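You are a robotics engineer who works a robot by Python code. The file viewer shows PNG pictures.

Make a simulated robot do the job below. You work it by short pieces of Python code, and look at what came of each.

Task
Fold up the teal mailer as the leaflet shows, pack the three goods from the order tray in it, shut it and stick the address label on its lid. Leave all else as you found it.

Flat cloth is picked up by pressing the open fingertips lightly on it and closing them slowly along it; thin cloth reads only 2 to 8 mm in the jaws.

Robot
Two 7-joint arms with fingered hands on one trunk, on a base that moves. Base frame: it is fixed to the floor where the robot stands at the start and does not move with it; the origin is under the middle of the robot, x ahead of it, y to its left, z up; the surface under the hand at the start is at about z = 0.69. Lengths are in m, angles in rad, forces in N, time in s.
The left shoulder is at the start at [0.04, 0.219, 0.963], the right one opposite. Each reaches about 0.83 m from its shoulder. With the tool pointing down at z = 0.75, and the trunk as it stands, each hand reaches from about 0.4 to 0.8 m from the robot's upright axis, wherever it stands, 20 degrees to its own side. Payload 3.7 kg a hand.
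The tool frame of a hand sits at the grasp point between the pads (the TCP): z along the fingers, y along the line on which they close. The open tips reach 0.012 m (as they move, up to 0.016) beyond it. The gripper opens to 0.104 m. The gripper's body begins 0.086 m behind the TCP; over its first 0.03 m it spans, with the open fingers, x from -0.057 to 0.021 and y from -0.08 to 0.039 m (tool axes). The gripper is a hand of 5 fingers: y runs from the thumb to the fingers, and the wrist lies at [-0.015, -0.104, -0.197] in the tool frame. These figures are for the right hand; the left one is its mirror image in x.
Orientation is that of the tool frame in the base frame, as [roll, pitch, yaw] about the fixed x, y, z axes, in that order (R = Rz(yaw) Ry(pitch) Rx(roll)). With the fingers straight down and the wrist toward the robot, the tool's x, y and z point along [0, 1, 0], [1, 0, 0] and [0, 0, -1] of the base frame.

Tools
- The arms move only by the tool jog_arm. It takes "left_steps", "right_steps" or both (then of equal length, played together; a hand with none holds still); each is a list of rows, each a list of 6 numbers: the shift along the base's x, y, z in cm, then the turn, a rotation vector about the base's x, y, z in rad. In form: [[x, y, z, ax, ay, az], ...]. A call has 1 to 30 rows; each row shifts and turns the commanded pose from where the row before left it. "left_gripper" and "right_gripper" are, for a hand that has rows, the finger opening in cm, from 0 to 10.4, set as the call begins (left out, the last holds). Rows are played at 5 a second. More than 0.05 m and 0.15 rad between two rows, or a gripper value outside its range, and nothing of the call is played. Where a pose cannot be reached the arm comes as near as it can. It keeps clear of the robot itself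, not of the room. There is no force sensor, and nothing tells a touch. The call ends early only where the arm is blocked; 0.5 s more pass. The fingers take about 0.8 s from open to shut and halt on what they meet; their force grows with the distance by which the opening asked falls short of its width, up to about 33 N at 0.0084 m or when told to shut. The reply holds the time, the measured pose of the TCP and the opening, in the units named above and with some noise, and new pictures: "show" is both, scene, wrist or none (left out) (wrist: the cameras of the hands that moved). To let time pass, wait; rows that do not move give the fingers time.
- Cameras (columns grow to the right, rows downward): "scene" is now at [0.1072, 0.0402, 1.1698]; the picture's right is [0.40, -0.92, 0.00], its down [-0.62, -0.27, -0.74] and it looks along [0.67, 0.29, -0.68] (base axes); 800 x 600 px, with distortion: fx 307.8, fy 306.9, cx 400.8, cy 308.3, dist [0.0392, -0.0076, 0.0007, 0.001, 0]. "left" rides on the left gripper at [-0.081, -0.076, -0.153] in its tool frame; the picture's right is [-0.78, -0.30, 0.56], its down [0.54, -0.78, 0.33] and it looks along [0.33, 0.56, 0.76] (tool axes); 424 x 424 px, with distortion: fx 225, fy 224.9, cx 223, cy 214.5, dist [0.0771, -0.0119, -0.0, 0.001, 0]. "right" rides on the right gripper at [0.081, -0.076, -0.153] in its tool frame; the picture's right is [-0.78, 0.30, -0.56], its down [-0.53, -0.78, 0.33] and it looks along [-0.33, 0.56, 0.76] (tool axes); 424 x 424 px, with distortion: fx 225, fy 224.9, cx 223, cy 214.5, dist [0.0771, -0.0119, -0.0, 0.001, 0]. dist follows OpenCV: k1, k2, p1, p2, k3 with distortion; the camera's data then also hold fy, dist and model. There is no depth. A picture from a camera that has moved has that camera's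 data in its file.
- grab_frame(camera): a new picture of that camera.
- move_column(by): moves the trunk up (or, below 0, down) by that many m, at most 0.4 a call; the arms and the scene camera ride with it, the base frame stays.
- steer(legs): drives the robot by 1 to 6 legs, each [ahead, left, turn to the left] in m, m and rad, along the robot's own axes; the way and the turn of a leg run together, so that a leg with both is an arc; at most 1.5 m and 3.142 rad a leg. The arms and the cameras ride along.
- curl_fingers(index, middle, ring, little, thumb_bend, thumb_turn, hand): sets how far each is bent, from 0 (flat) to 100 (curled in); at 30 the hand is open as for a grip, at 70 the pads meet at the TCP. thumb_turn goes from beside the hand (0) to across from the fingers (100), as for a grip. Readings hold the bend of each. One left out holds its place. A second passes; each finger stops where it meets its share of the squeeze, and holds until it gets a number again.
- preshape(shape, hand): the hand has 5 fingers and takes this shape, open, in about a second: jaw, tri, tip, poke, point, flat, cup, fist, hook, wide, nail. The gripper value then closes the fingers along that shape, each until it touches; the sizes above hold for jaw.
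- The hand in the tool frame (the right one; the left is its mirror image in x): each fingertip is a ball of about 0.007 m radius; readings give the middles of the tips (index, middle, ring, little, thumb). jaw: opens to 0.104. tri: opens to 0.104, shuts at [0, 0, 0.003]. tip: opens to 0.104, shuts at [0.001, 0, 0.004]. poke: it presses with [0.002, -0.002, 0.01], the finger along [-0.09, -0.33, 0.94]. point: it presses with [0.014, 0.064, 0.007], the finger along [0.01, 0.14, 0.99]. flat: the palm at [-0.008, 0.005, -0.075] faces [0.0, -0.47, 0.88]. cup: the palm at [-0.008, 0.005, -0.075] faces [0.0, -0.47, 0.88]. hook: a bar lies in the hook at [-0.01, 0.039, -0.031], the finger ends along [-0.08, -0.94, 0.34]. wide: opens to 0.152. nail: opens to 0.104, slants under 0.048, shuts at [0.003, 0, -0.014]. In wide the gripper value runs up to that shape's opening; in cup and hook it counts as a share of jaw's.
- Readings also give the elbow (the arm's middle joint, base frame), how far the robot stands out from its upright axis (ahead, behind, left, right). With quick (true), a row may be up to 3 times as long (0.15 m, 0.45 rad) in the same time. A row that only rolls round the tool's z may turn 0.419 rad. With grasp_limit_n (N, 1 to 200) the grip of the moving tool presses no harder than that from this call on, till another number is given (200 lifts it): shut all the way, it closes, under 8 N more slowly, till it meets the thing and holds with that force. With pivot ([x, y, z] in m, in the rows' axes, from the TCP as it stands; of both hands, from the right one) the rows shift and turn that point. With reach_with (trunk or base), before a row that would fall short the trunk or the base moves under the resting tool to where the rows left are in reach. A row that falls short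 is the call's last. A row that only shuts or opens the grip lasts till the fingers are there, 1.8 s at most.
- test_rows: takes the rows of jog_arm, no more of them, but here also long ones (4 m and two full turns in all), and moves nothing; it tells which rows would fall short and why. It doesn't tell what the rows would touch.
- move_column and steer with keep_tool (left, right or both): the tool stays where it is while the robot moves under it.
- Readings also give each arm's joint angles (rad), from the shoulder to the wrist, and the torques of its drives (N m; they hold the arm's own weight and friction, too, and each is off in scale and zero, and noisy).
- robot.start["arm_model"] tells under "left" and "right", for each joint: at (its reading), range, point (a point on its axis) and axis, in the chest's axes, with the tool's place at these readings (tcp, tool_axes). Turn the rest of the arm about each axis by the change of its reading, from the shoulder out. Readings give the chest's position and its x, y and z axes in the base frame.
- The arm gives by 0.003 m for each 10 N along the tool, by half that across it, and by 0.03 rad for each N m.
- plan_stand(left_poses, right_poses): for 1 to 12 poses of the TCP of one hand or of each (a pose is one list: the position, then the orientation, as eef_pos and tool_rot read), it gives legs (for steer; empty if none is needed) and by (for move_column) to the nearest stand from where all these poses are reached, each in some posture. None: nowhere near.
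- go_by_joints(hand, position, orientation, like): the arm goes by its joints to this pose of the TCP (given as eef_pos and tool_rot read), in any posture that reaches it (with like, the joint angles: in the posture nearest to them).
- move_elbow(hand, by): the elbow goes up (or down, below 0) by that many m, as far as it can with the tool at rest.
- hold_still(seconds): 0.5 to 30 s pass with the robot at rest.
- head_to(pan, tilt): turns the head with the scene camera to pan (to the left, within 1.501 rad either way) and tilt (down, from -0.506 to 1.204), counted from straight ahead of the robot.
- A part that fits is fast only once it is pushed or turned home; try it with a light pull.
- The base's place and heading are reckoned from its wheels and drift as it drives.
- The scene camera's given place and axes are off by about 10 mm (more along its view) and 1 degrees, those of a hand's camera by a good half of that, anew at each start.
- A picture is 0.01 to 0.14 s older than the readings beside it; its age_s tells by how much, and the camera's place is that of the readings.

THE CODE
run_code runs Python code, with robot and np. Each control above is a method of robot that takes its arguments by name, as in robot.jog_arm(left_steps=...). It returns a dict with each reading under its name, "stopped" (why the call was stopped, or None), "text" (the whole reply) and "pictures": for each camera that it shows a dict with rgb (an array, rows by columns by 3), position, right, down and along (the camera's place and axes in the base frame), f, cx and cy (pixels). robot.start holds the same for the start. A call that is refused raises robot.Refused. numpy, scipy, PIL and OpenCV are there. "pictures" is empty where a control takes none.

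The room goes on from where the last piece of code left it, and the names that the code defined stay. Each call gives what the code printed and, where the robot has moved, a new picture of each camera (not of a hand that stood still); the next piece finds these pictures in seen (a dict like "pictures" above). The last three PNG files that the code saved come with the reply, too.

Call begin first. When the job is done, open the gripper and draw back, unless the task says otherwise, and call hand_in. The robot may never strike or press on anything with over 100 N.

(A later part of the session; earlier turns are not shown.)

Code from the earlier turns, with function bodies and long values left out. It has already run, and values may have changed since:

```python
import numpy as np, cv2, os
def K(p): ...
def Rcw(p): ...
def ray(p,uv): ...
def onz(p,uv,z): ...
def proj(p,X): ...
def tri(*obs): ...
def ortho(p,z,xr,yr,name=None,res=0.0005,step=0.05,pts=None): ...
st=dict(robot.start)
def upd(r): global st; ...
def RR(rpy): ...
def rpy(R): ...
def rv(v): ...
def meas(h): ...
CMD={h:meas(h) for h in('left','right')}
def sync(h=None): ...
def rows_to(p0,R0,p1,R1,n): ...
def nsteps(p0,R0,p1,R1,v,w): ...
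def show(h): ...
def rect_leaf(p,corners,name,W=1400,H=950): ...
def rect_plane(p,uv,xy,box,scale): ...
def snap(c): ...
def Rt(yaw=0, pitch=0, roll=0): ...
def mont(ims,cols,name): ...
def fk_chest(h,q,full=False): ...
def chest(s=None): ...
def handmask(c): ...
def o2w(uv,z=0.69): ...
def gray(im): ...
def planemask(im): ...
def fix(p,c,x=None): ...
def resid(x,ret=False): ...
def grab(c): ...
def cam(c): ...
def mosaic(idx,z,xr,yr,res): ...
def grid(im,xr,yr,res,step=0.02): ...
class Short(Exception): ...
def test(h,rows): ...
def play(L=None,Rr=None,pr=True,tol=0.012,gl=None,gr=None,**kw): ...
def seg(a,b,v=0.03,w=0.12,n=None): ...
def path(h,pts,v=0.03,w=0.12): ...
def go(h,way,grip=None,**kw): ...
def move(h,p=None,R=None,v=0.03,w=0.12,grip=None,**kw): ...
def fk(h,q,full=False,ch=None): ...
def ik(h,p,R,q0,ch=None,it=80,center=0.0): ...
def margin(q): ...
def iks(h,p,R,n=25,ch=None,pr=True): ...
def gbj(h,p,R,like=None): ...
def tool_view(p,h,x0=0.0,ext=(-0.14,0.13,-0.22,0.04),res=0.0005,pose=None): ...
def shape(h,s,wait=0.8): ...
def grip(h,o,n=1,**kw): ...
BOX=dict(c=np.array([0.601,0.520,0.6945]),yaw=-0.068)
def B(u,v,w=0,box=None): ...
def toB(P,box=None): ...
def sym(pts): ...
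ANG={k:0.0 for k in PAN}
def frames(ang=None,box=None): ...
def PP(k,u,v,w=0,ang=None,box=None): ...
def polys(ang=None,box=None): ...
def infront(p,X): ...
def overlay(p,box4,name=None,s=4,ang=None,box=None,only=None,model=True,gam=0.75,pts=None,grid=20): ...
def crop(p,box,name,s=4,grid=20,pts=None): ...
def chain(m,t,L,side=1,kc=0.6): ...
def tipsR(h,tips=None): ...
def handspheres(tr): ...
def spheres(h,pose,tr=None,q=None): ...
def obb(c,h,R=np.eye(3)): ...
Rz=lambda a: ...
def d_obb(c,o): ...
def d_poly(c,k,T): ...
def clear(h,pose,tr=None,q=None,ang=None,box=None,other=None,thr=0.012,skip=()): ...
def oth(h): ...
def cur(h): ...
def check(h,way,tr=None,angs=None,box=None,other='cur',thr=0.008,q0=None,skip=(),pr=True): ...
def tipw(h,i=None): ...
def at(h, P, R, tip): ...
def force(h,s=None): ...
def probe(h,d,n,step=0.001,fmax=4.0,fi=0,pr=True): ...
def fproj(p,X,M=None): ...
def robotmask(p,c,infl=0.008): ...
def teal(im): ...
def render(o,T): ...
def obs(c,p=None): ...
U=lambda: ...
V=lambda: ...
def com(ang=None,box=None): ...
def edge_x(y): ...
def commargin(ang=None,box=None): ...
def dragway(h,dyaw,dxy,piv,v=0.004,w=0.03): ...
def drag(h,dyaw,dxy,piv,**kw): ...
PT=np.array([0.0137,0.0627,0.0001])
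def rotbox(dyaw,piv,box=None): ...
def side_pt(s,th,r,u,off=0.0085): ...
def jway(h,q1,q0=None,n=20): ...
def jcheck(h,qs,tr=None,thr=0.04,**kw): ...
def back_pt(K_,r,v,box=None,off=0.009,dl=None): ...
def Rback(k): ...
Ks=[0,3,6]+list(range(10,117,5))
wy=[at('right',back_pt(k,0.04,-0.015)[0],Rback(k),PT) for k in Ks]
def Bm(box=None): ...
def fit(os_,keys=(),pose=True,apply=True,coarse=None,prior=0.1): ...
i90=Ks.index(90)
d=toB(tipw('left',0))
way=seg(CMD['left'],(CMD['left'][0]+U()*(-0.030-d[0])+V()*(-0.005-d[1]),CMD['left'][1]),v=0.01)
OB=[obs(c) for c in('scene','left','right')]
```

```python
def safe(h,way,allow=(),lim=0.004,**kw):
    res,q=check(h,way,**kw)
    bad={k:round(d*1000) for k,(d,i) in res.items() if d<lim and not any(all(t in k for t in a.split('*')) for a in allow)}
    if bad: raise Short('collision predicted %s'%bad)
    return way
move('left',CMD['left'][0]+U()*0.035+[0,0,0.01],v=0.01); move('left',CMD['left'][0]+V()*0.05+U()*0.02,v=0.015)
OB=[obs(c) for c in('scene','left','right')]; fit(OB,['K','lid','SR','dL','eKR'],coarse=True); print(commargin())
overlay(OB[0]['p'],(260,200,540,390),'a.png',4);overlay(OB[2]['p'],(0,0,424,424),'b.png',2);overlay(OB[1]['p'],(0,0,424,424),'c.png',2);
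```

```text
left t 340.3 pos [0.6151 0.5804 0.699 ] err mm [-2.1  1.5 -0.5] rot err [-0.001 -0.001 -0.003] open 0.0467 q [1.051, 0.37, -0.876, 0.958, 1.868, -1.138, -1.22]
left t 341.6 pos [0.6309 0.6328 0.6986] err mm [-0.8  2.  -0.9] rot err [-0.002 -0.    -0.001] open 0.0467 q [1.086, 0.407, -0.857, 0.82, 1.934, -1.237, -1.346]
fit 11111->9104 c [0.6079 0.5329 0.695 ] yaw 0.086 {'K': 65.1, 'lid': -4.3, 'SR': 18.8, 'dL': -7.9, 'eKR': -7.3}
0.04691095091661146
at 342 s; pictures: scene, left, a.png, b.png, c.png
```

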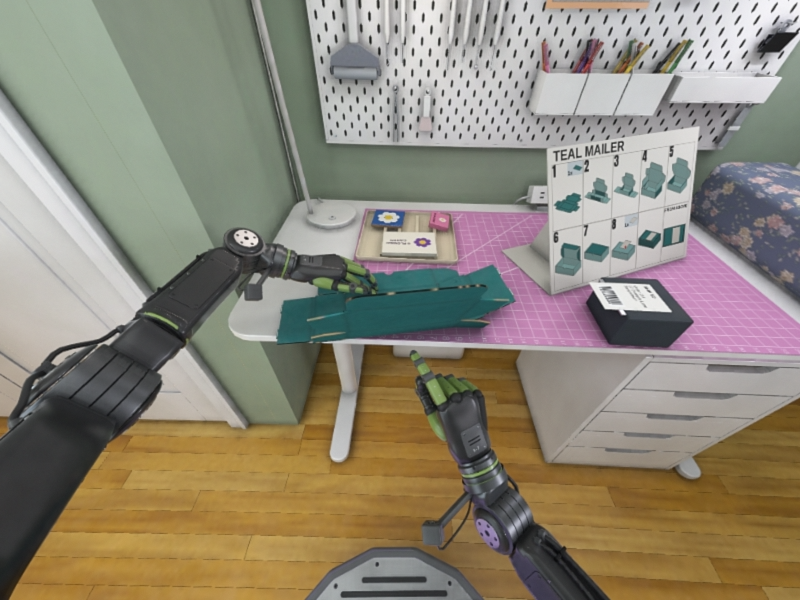

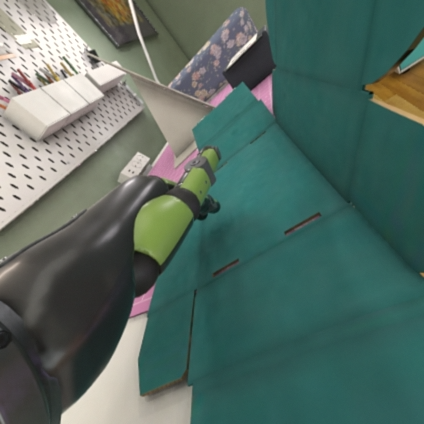

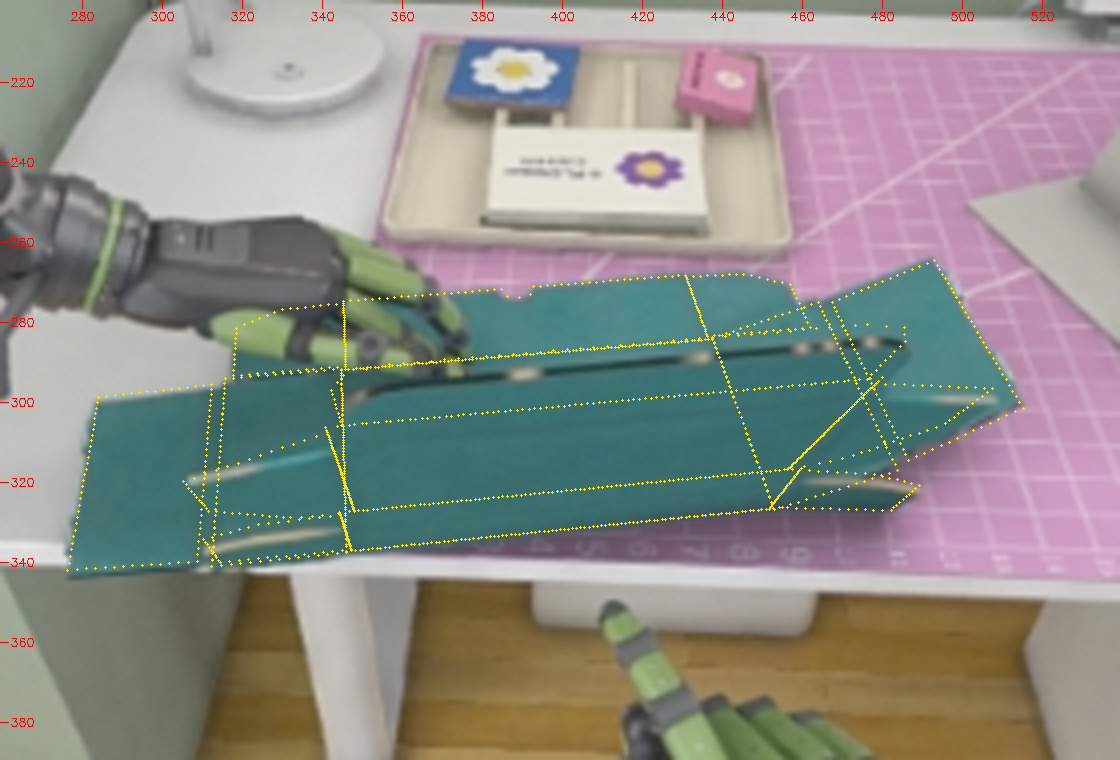

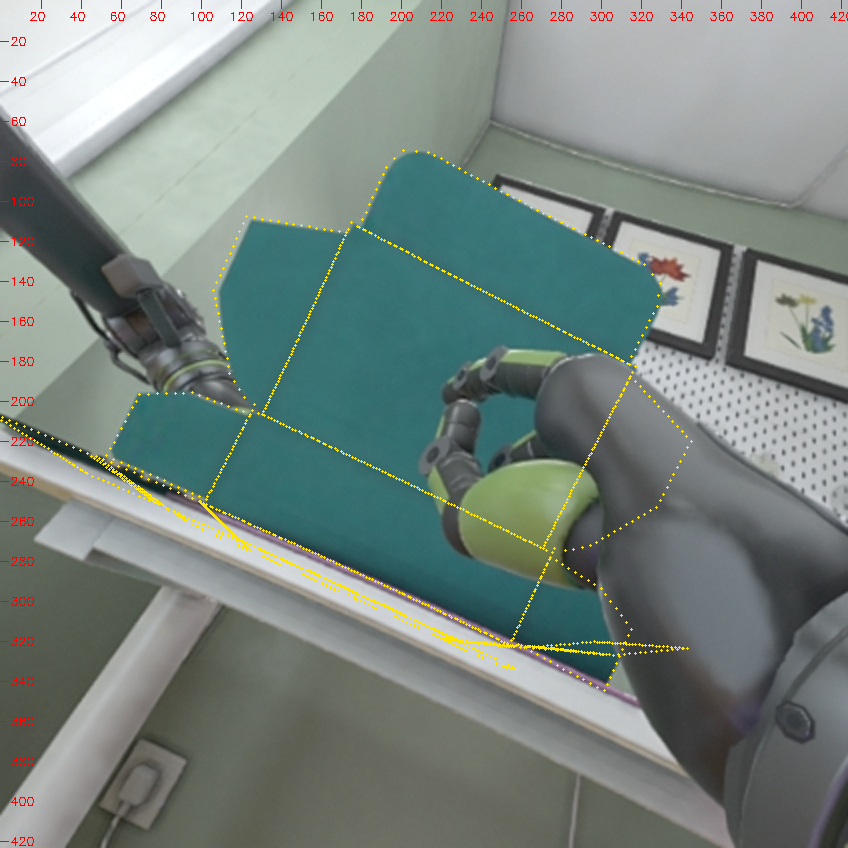

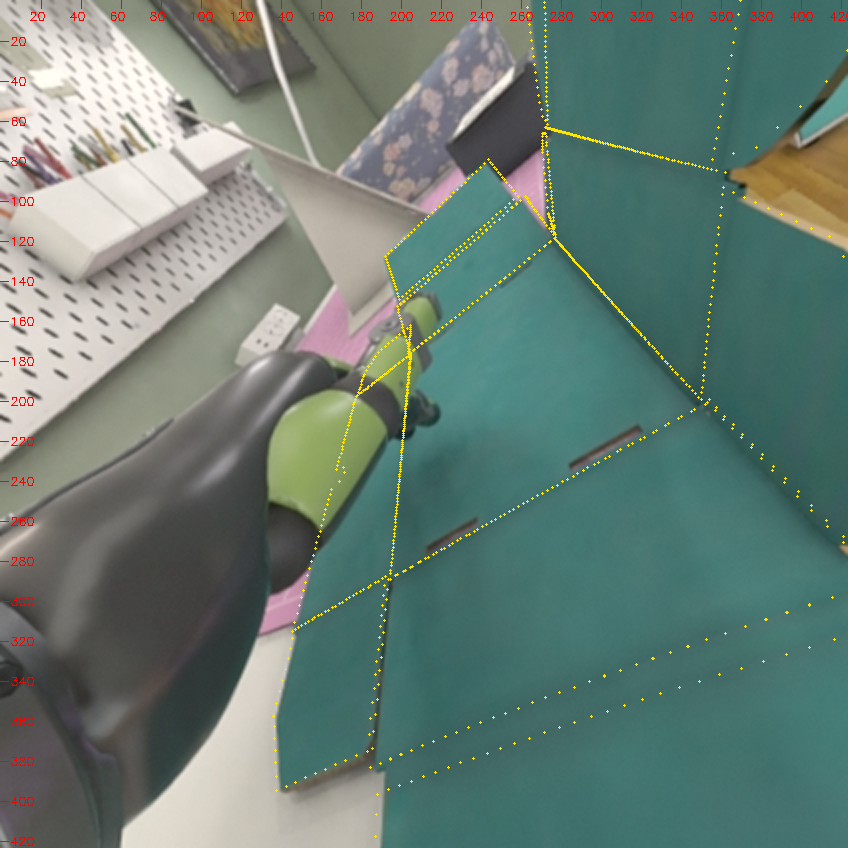

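```python
def Rback(k): return Rt(0.42,1.45-0.55*np.clip((k-60)/75,0,1))
def back_pt(K_,r,v,box=None,off=0.010,dl=7):
    a={'K':K_,'lid':dl}; return PP('lid',-0.131-r,v,-off,a,box),a
Ks=list(range(55,141,5))
for yawL,pitL,uu,vv in[(-1.45,0.56,0.045,0.07),(-1.5,0.56,0.05,0.06),(-1.4,0.56,0.05,0.075)]:
    RLh=Rt(BOX['yaw']+yawL,pitL); hl=at('left',B(uu,vv,0.0075),RLh,tipsR('left')[0])
    _,ql=check('left',[hl]*len(Ks),None,angs=[back_pt(k,0.03,0)[1] for k in Ks],thr=0.02,skip=('base','F'),other=None)
wy=[at('right',back_pt(k,0.025,0.04)[0],Rback(k),PT) for k in Ks]
_,q=check('right',wy,angs=[back_pt(k,0.03,0)[1] for k in Ks],thr=0.012,other=spheres('left',hl,None,ql)); print(q)
```

```text
left n 18 margin 0.70 ikerr 0.0000 {'thbT~lid': (-2, 17), 'thbT~dL': (0, 17), 'palm~dL': (0, 17), 'idxT~desk': (3, 0), 'midT~desk': (4, 0), 'thb~dL': (6, 17), 'ringT~desk': (7, 0), 'idx~dL': (7, 17), 'thb~lid': (8, 17), 'mid~dL': (15, 17), 'idx~desk': (17, 0), 'idx~lid': (17, 17), 'thbT~K': (17, 17), 'mid~desk': (18, 0), 'ring~desk': (20, 0)}
left n 18 margin 0.48 ikerr 0.0000 {'thbT~lid': (1, 17), 'idxT~desk': (3, 0), 'midT~desk': (4, 0), 'palm~dL': (4, 17), 'thbT~dL': (7, 17), 'ringT~desk': (7, 0), 'thb~dL': (9, 17), 'thb~lid': (9, 17), 'idx~dL': (11, 17), 'idx~lid': (16, 17), 'idx~desk': (17, 0), 'wrist~wall': (17, 0), 'mid~dL': (18, 17), 'mid~desk': (18, 0), 'ring~desk': (20, 0)}
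left n 18 margin 0.75 ikerr 0.0000 {'thbT~lid': (0, 17), 'thbT~dL': (1, 17), 'palm~dL': (2, 17), 'idxT~desk': (3, 0), 'midT~desk': (4, 0), 'ringT~desk': (7, 0), 'thb~dL': (8, 17), 'idx~dL': (9, 17), 'thb~lid': (12, 17), 'mid~dL': (16, 17), 'idx~desk': (17, 0), 'litT~eFL': (17, 0), 'mid~desk': (18, 0), 'ringT~eFL': (19, 0), 'ring~desk': (20, 0)}
right n 18 margin 0.35 ikerr 0.0000 {'idxT~lid': (2, 17), 'thb~K': (12, 17)}
[ 0.156  -0.0316 -0.3519  1.8022  0.2932 -0.4279 -0.2483]
at 342 s; pictures: none, as the robot has not moved
```

```python
HT2=tipsR('left').copy(); HT2[4]=[0.1069,-0.0472,-0.0901]
RLh=Rt(BOX['yaw']-1.45,0.55); hl=at('left',B(0.047,0.078,0.0075),RLh,tipsR('left')[0])
_,ql=check('left',[hl]*len(Ks),HT2,angs=[back_pt(k,0.03,0)[1] for k in Ks],thr=0.02,skip=('base','F'),other=None)
go('left',safe('left',path('left',[(hl[0]+[0,0,0.04],RLh)])))
upd(robot.curl_fingers(thumb_bend=0,thumb_turn=0,hand='left')); upd(robot.hold_still(seconds=1.0)); print(st['left_fingertips'])
go('left',safe('left',seg(CMD['left'],(hl[0]+[0,0,0.008],RLh),v=0.012)))
probe('left',[0,0,-1],18,fmax=8.5,pr=False); print(st['left_fingertips'],toB(tipw('left')),force('left'))
```

```text
left n 18 margin 0.68 ikerr 0.0000 {'palm~dL': (2, 17), 'idxT~desk': (3, 0), 'midT~desk': (4, 0), 'ringT~desk': (7, 0), 'idx~dL': (9, 17), 'mid~dL': (16, 17), 'idx~desk': (17, 0), 'litT~eFL': (17, 0), 'ringT~eFL': (18, 0), 'mid~desk': (18, 0), 'ring~desk': (20, 0)}
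left n 2 margin 0.77 ikerr 0.0000 {}
left t 342.6 pos [0.6401 0.6673 0.7143] err mm [-2.6  2.4 -0.2] rot err [-0.001 -0.005 -0.002] open 0.0467 q [1.018, 0.485, -0.747, 0.864, 2.009, -1.204, -1.372]
[[-0.0052, 0.0574, 0.0024], [0.0112, 0.0597, 0.0038], [0.0288, 0.06, -0.0005], [0.0472, 0.0562, -0.0179], [-0.1076, -0.0463, -0.0895]]
left n 3 margin 0.71 ikerr 0.0000 {'idxT~base': (7, 2), 'midT~base': (7, 2), 'midT~F': (7, 2)}
left t 345.7 pos [0.6395 0.6677 0.682 ] err mm [-3.2  2.8 -0.5] rot err [ 0.    -0.005 -0.001] open 0.1566 q [0.983, 0.449, -0.733, 0.792, 2.004, -1.204, -1.454]
[[-0.0059, 0.0543, 0.0042], [0.0101, 0.0573, 0.0071], [0.0288, 0.06, -0.0005], [0.0472, 0.0562, -0.0179], [-0.1076, -0.0463, -0.0895]] [[ 0.0461  0.0813  0.0072]
 [ 0.0625  0.0791  0.0065]
 [ 0.0808  0.0831  0.0145]
 [ 0.0975  0.0977  0.0274]
 [-0.0713  0.2031  0.0321]] [ 0.3601  3.8198 12.0189]
at 353 s; pictures: scene, left
```

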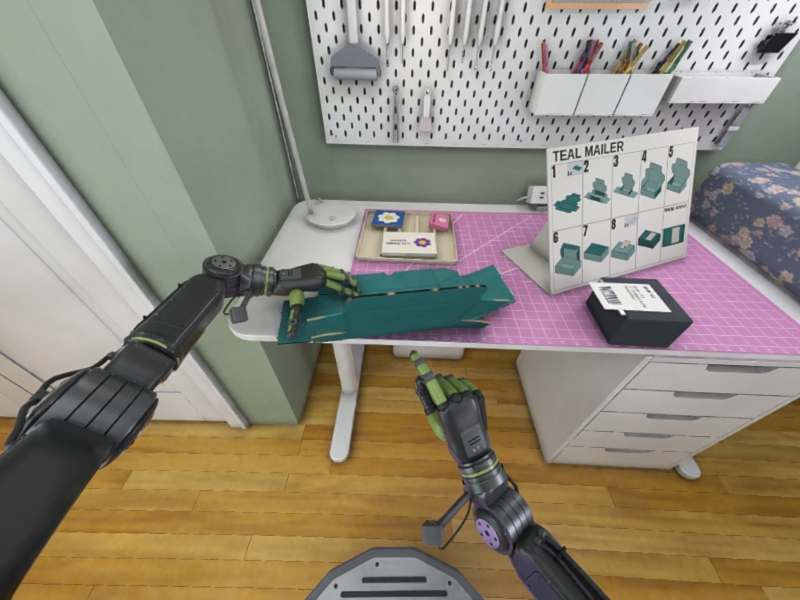

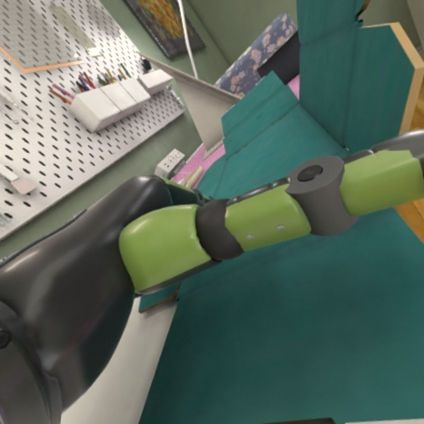

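```python
wy=[at('right',back_pt(k,0.025,0.05)[0],Rback(k),PT) for k in Ks]
go('right',safe('right',path('right',[wy[0]],v=0.02)))
go('right',wy[1:Ks.index(100)+1]); print(force('right'),force('left'),toB(tipw('left'))[:2])
go('right',wy[Ks.index(100)+1:Ks.index(120)+1]); print(force('right'),force('left'),toB(tipw('left'))[:2])
ANG.update(K=117,lid=7,eKR=-22)
OB=[obs(c) for c in('scene','left','right')]; fit(OB,['K','lid','eKR','tp'],coarse=True)
overlay(OB[0]['p'],(240,150,540,390),'a.png',4);overlay(OB[1]['p'],(0,0,424,424),'b.png',2);
```

```text
right n 4 margin 0.59 ikerr 0.0000 {}
right t 354.5 pos [0.4799 0.5538 0.7043] err mm [ 1.6 -2.6  1.9] rot err [-0.006 -0.001  0.001] open 0.096 q [-0.021, 0.192, -0.632, 1.672, 0.401, 0.574, -0.307]
right t 356.8 pos [0.527  0.5522 0.7298] err mm [-0.9 -2.7  2.5] rot err [-0.002 -0.006  0.004] open 0.0 q [0.016, 0.054, -0.442, 1.864, 0.445, -0.052, -0.386]
[7.222  3.6137 9.8979] [ 2.2182  4.0934 17.5236] [[0.0463 0.0782 0.0075]
 [0.064  0.0801 0.0076]]
right t 358.1 pos [0.5501 0.5514 0.7263] err mm [-0.4 -2.8  3.1] rot err [ 0.002 -0.003  0.001] open 0.0961 q [0.07, -0.047, -0.353, 1.868, 0.391, -0.314, -0.38]
[ 6.507   2.7783 10.6556] [ 0.7649  3.8648 15.173 ] [[0.0472 0.08   0.0066]
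 [0.0614 0.078  0.0122]]
fit 17928->7331 c [0.6184 0.5311 0.695 ] yaw 0.144 {'K': 117.2, 'lid': -0.2, 'eKR': -24.3, 'tp': 0.3}
at 358 s; pictures: scene, right, a.png, b.png
```

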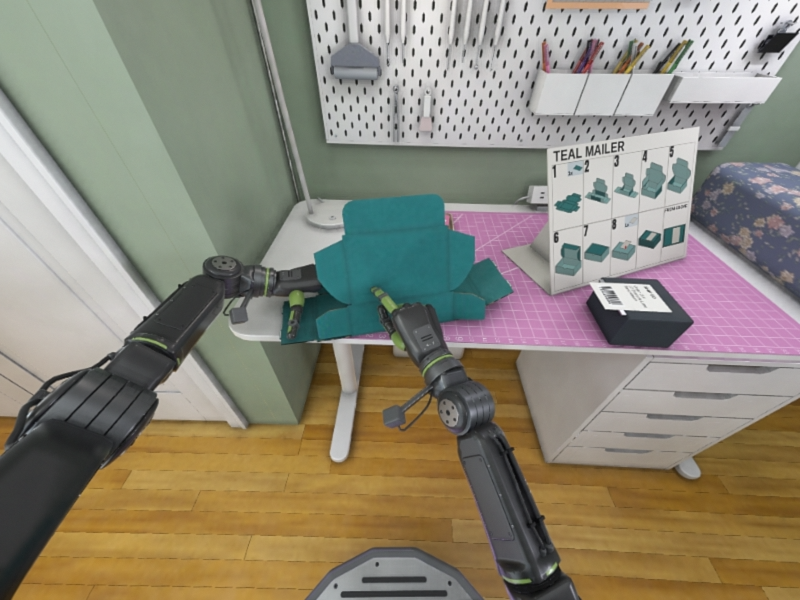

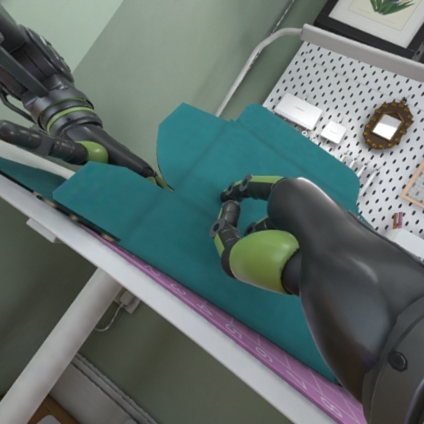

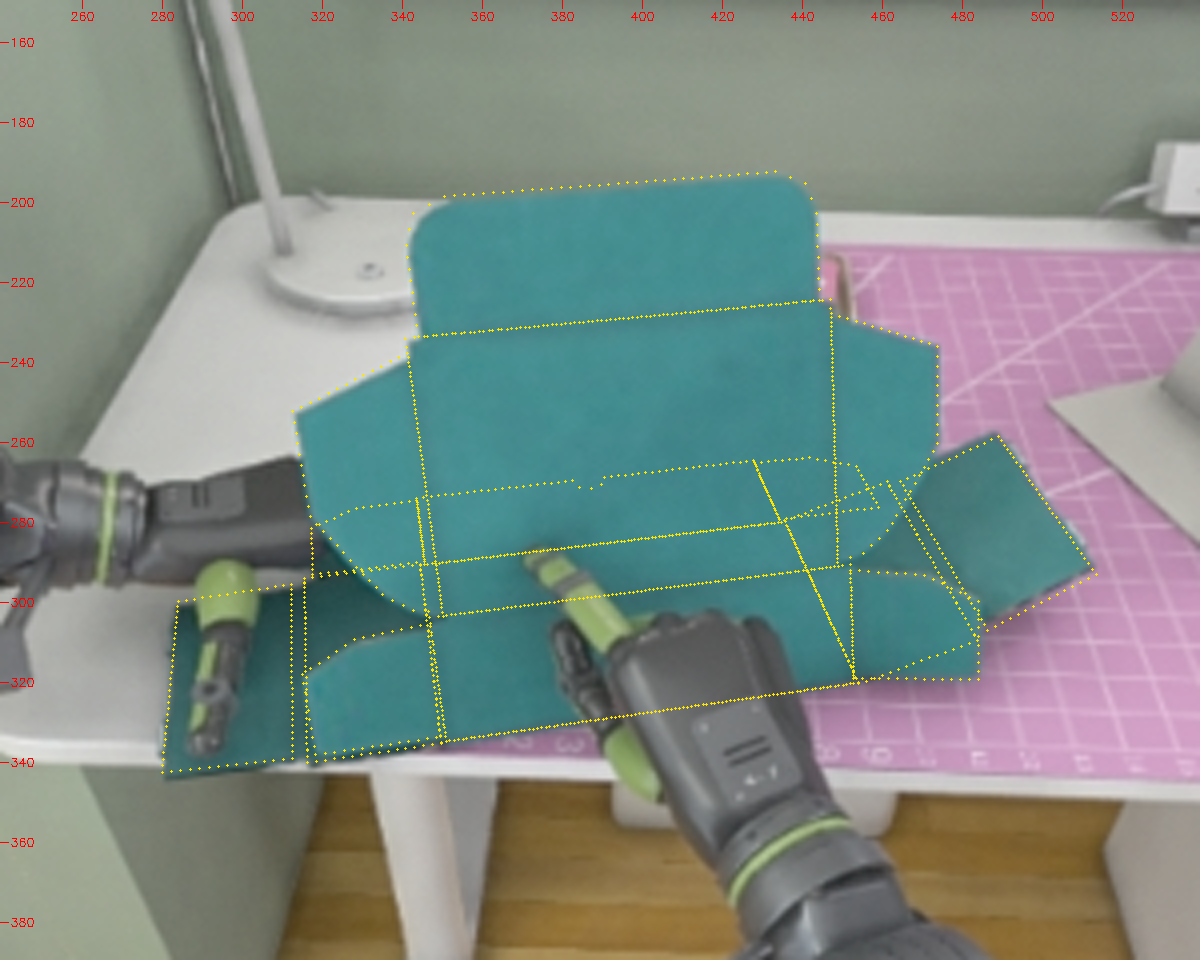

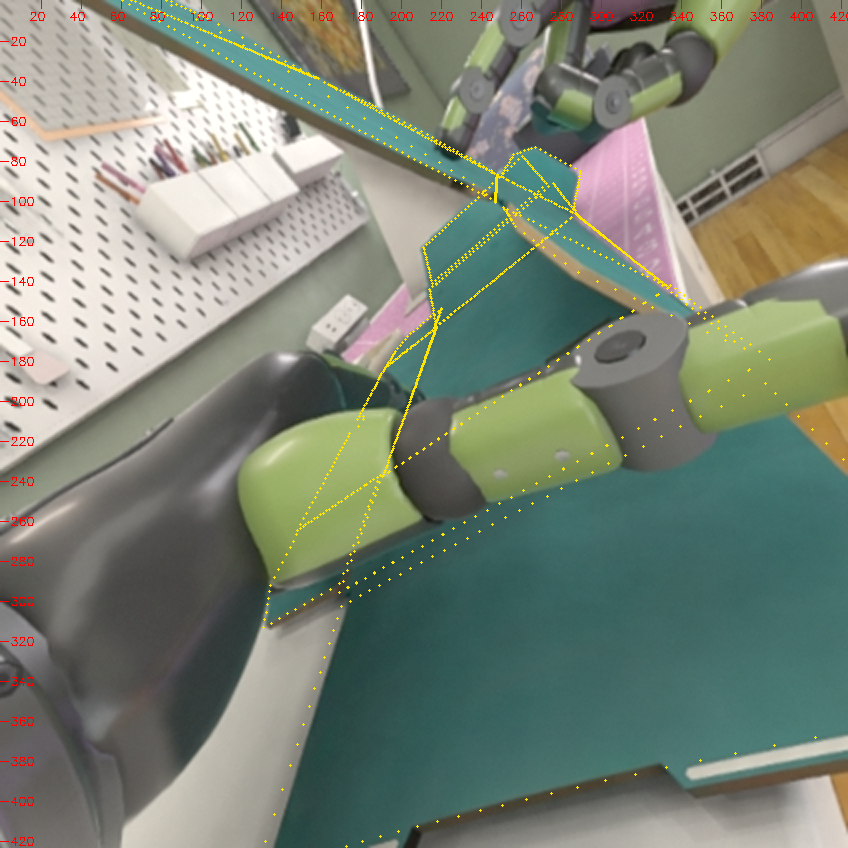

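```python
BOX['tp']=0.0
Ks2=[118,122,126,130,134,137]
wy2=[at('right',back_pt(k,0.025,0.055+0.002*i,dl=3)[0],Rback(k),PT) for i,k in enumerate(Ks2)]
check('left',[meas('left')]*len(Ks2),None,angs=[back_pt(k,0.03,0,dl=3)[1] for k in Ks2],thr=0.02,skip=('base','F','desk'),other=None)
print(wy2[0][0]-CMD['right'][0])
go('right',wy2); print(force('right'),force('left'),toB(tipw('left'))[:2])
ANG.update(K=135,lid=3,eKR=-25)
OB=[obs(c) for c in('scene','left','right')]; fit(OB,['K','lid','eKR','SR'],coarse=True)
overlay(OB[0]['p'],(240,150,540,390),'a.png',4);overlay(OB[1]['p'],(0,0,424,424),'b.png',2);
```

```text
left n 6 margin 0.69 ikerr 0.0000 {'palm~dL': (12, 5), 'ringT~eFL': (17, 0), 'litT~eFL': (17, 0), 'idxT~SL': (19, 0), 'idx~dL': (19, 5), 'idx~SL': (19, 0), 'ring~eFL': (19, 0), 'ringT~SL': (19, 0)}
[0.0033 0.0008 0.0012]
right t 359.8 pos [0.5702 0.5626 0.7167] err mm [-1.1 -3.3  3.5] rot err [ 0.002 -0.009  0.002] open 0.0001 q [0.169, -0.044, -0.4, 1.812, 0.175, -0.435, -0.136]
[8.8993 4.2094 8.3658] [ 1.5073  4.2421 16.7036] [[0.0342 0.0776 0.0071]
 [0.057  0.0797 0.007 ]]
fit 12530->8076 c [0.6186 0.533  0.695 ] yaw 0.126 {'K': 138.3, 'lid': -4.9, 'eKR': -21.5, 'SR': 19.9}
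at 360 s; pictures: scene, right, a.png, b.png
```

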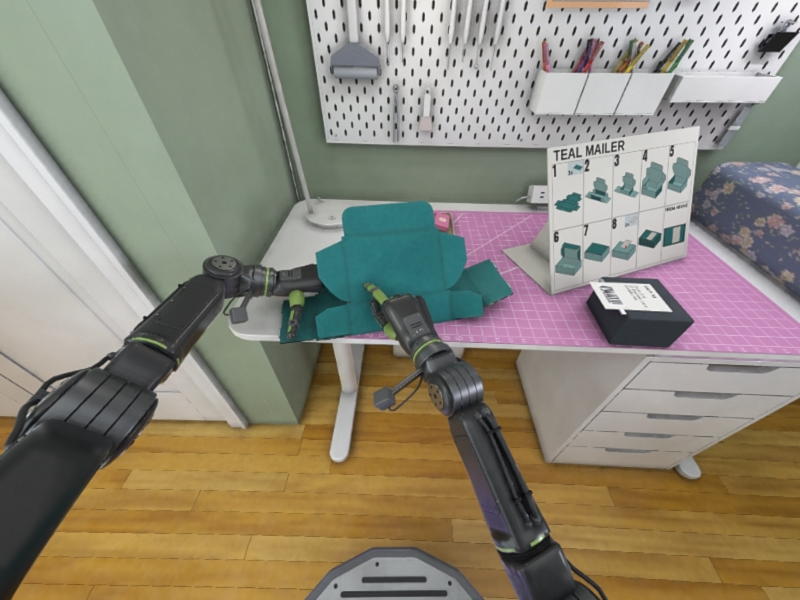

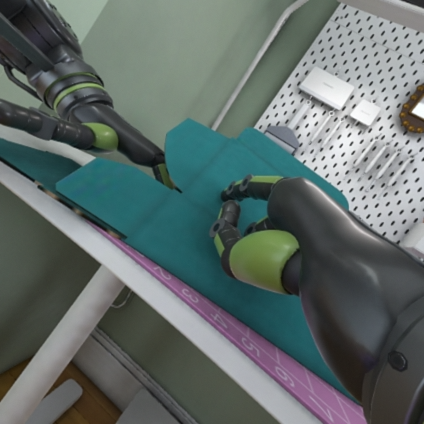

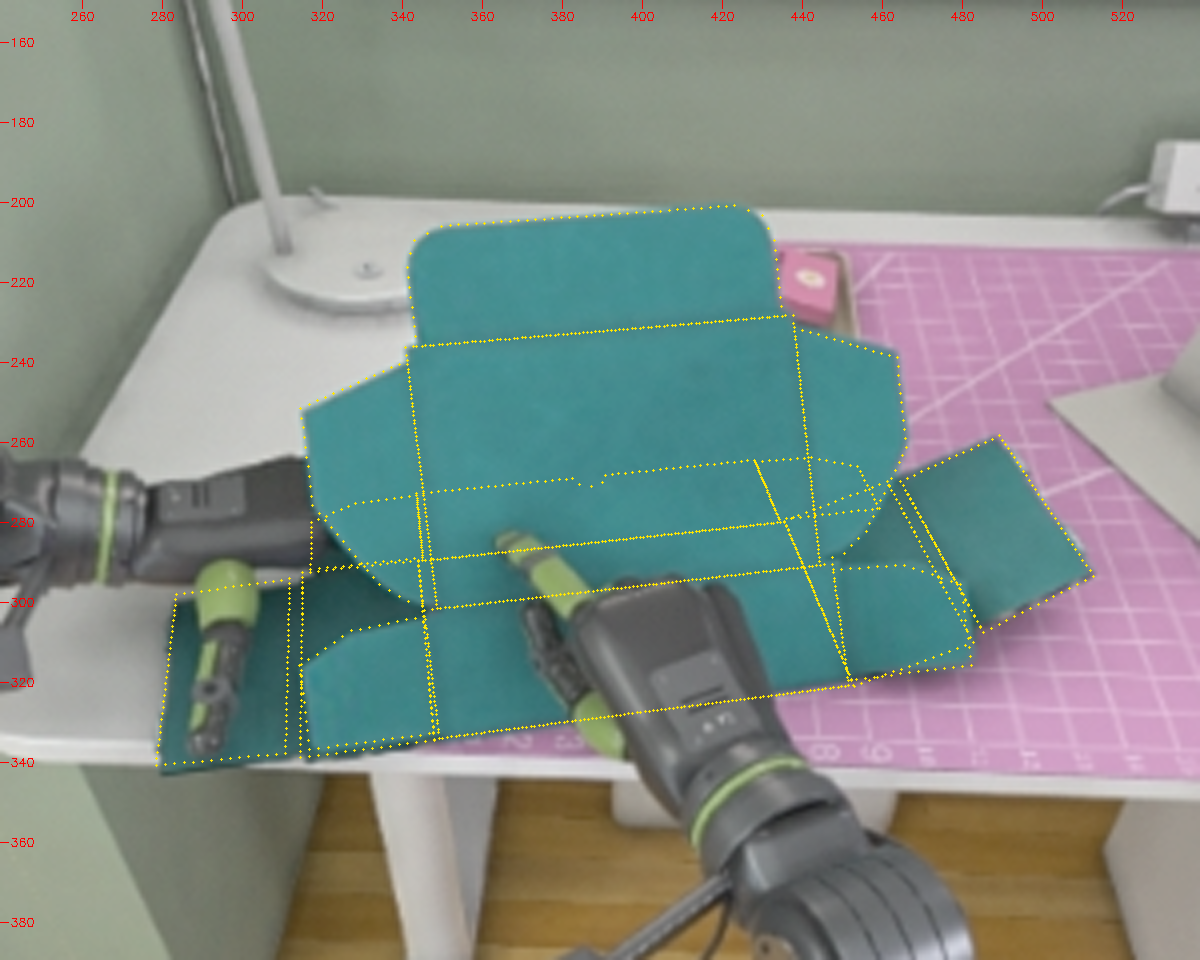

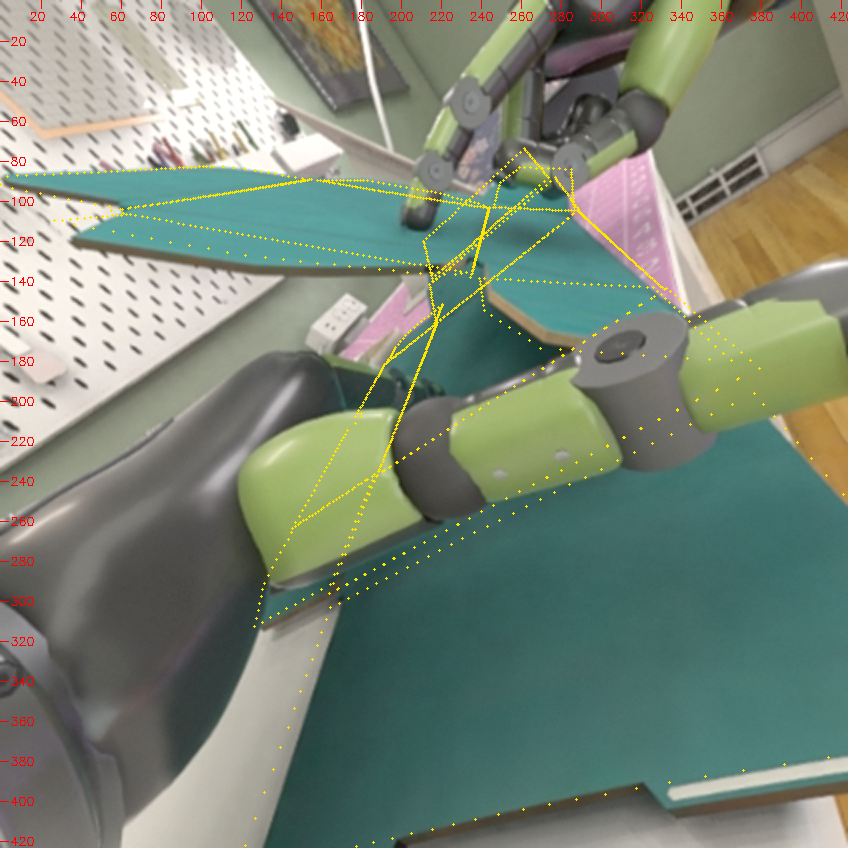

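```python
upd(robot.hold_still(seconds=2))
Ks3=list(range(130,69,-6))
go('right',[at('right',back_pt(k,0.025,0.055,dl=3)[0],Rback(k),PT) for k in Ks3]); upd(robot.hold_still(seconds=1))
ANG.update(K=90,lid=-3,eKR=-20)
OB=[obs(c) for c in('scene','left','right')]; fit(OB,['K','lid','eKR','SR','dL'],coarse=True)
overlay(OB[0]['p'],(240,150,540,390),'a.png',4);overlay(OB[1]['p'],(0,0,424,424),'b.png',2);overlay(OB[2]['p'],(0,0,424,424),'c.png',2);
```

```text
right t 364.5 pos [0.501  0.5536 0.7157] err mm [-0.1 -3.2  1.3] rot err [-0.003 -0.003 -0.002] open 0.0962 q [-0.033, 0.105, -0.513, 1.724, 0.199, 0.384, -0.14]
fit 19906->8801 c [0.6202 0.5318 0.695 ] yaw 0.134 {'K': 100.5, 'lid': -4.4, 'eKR': -10.3, 'SR': 12.9, 'dL': -1.0}
at 366 s; pictures: scene, right, a.png, b.png, c.png
```

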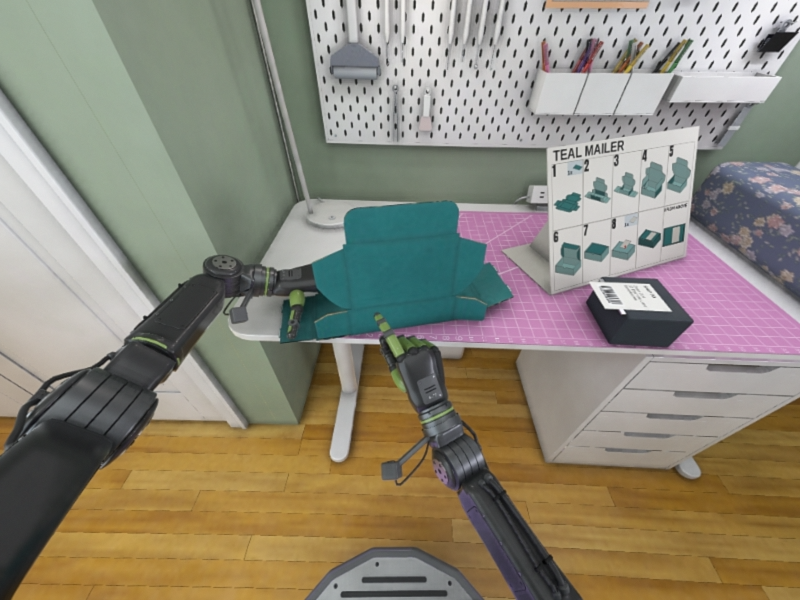

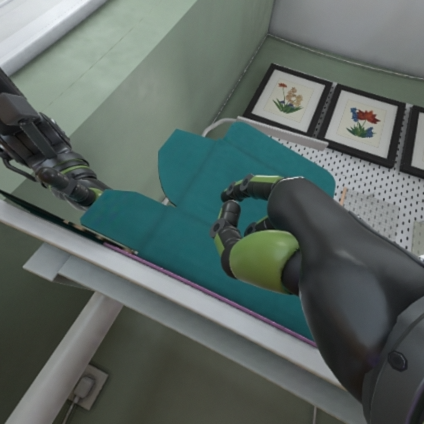

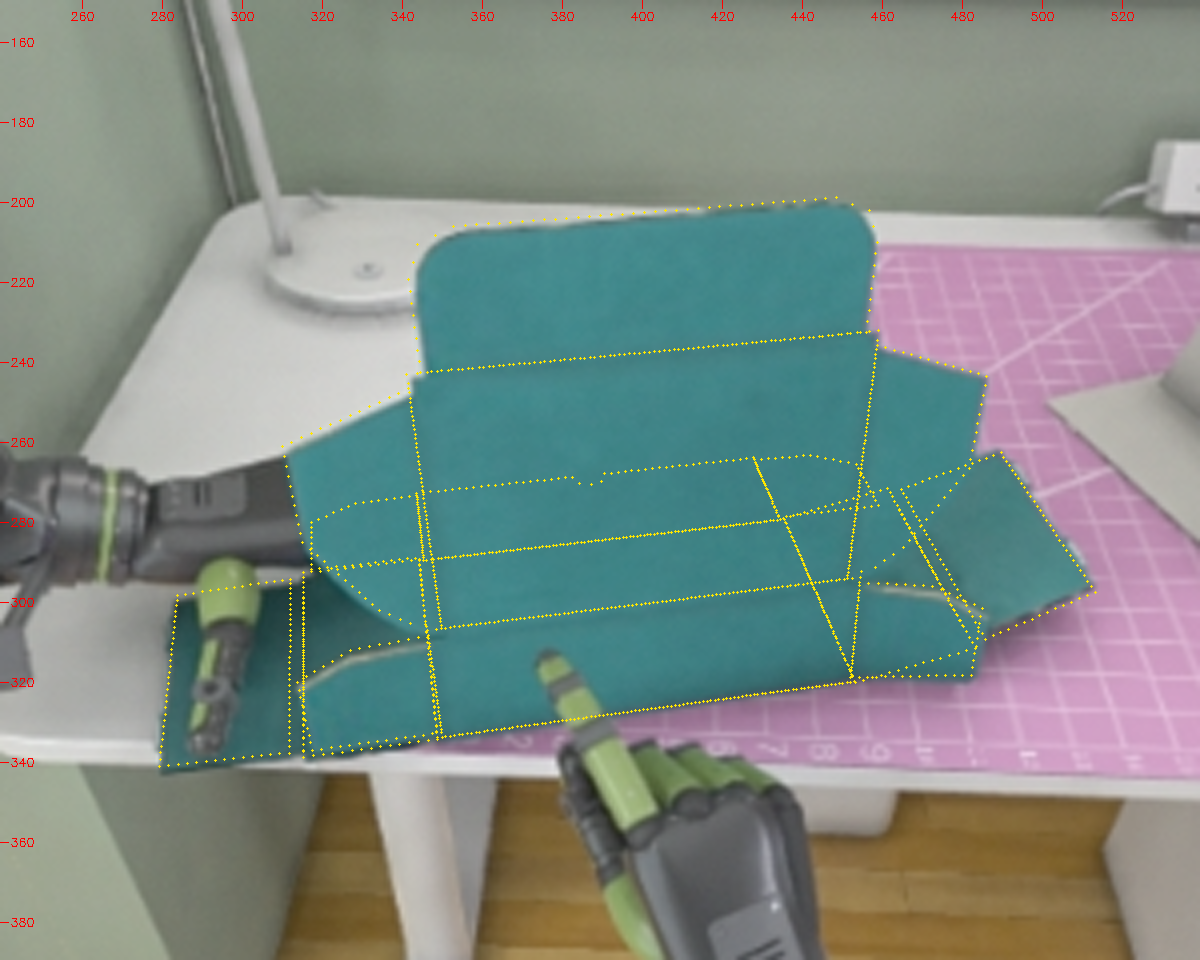

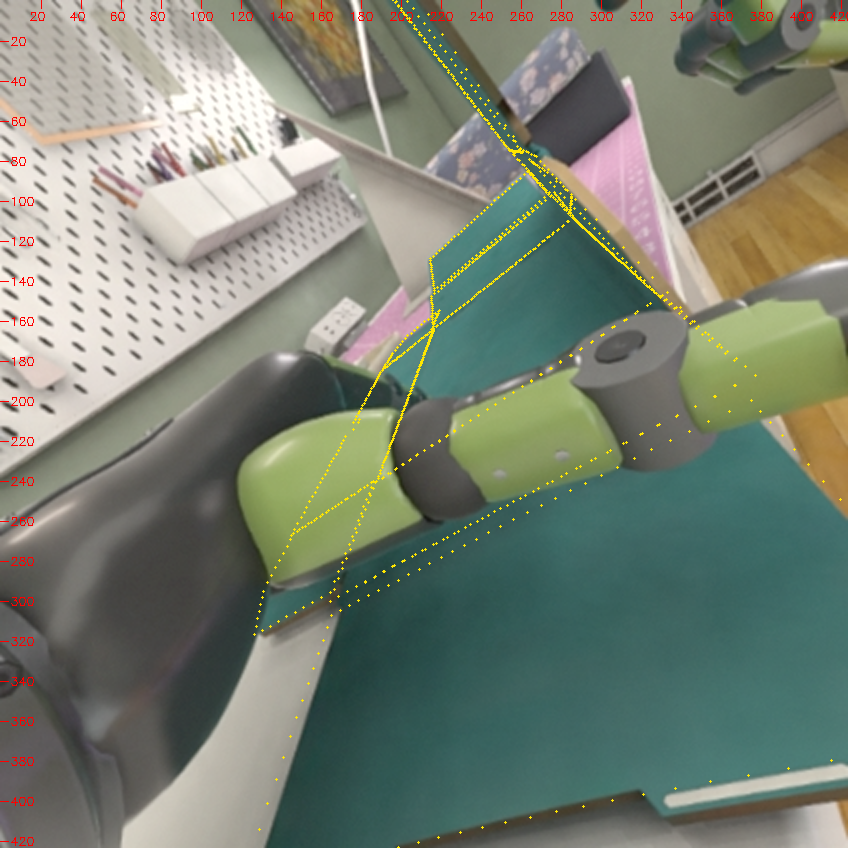

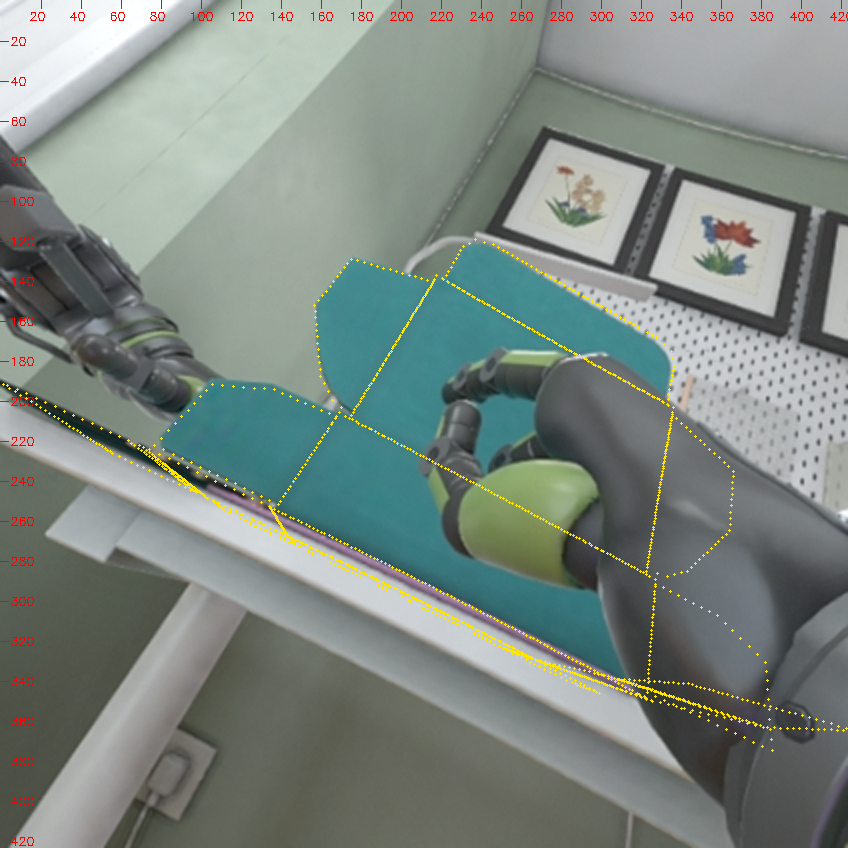

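```python
ANG.update(K=97,lid=-2,dL=0)
P1=at('right',B(-0.13,-0.05,0.10),Rt(0.42,0.95),PT); P2=at('right',B(-0.12,-0.19,0.09),Rt(0.6,0.5),PT); P3=at('right',B(-0.03,-0.22,0.10),Rt(1.2,0.35),PT)
way=safe('right',path('right',[P1,P2],v=0.02,w=0.08)); go('right',way); p1=grab('right')
way=safe('right',path('right',[P3],v=0.02,w=0.08)); go('right',way); p2=grab('right')
overlay(p1,(0,60,300,360),'a.png',4,model=False); overlay(p2,(0,60,300,400),'b.png',3,model=False);
```

```text
right n 15 margin 0.26 ikerr 0.0000 {}
right t 369.0 pos [0.4876 0.2834 0.7564] err mm [-1.4 -1.6  1.4] rot err [ 0.    -0.     0.006] open 0.0962 q [0.25, 1.216, -0.325, 2.016, 1.464, -0.534, -0.253]
right n 8 margin 0.49 ikerr 0.0000 {}
right t 371.1 pos [0.6105 0.2467 0.7758] err mm [-0.8 -3.2  2.2] rot err [ 0.002 -0.003  0.006] open 0.0962 q [1.166, 0.632, -0.583, 0.75, 1.772, -1.532, -1.302]
at 371 s; pictures: scene, right, a.png, b.png
```

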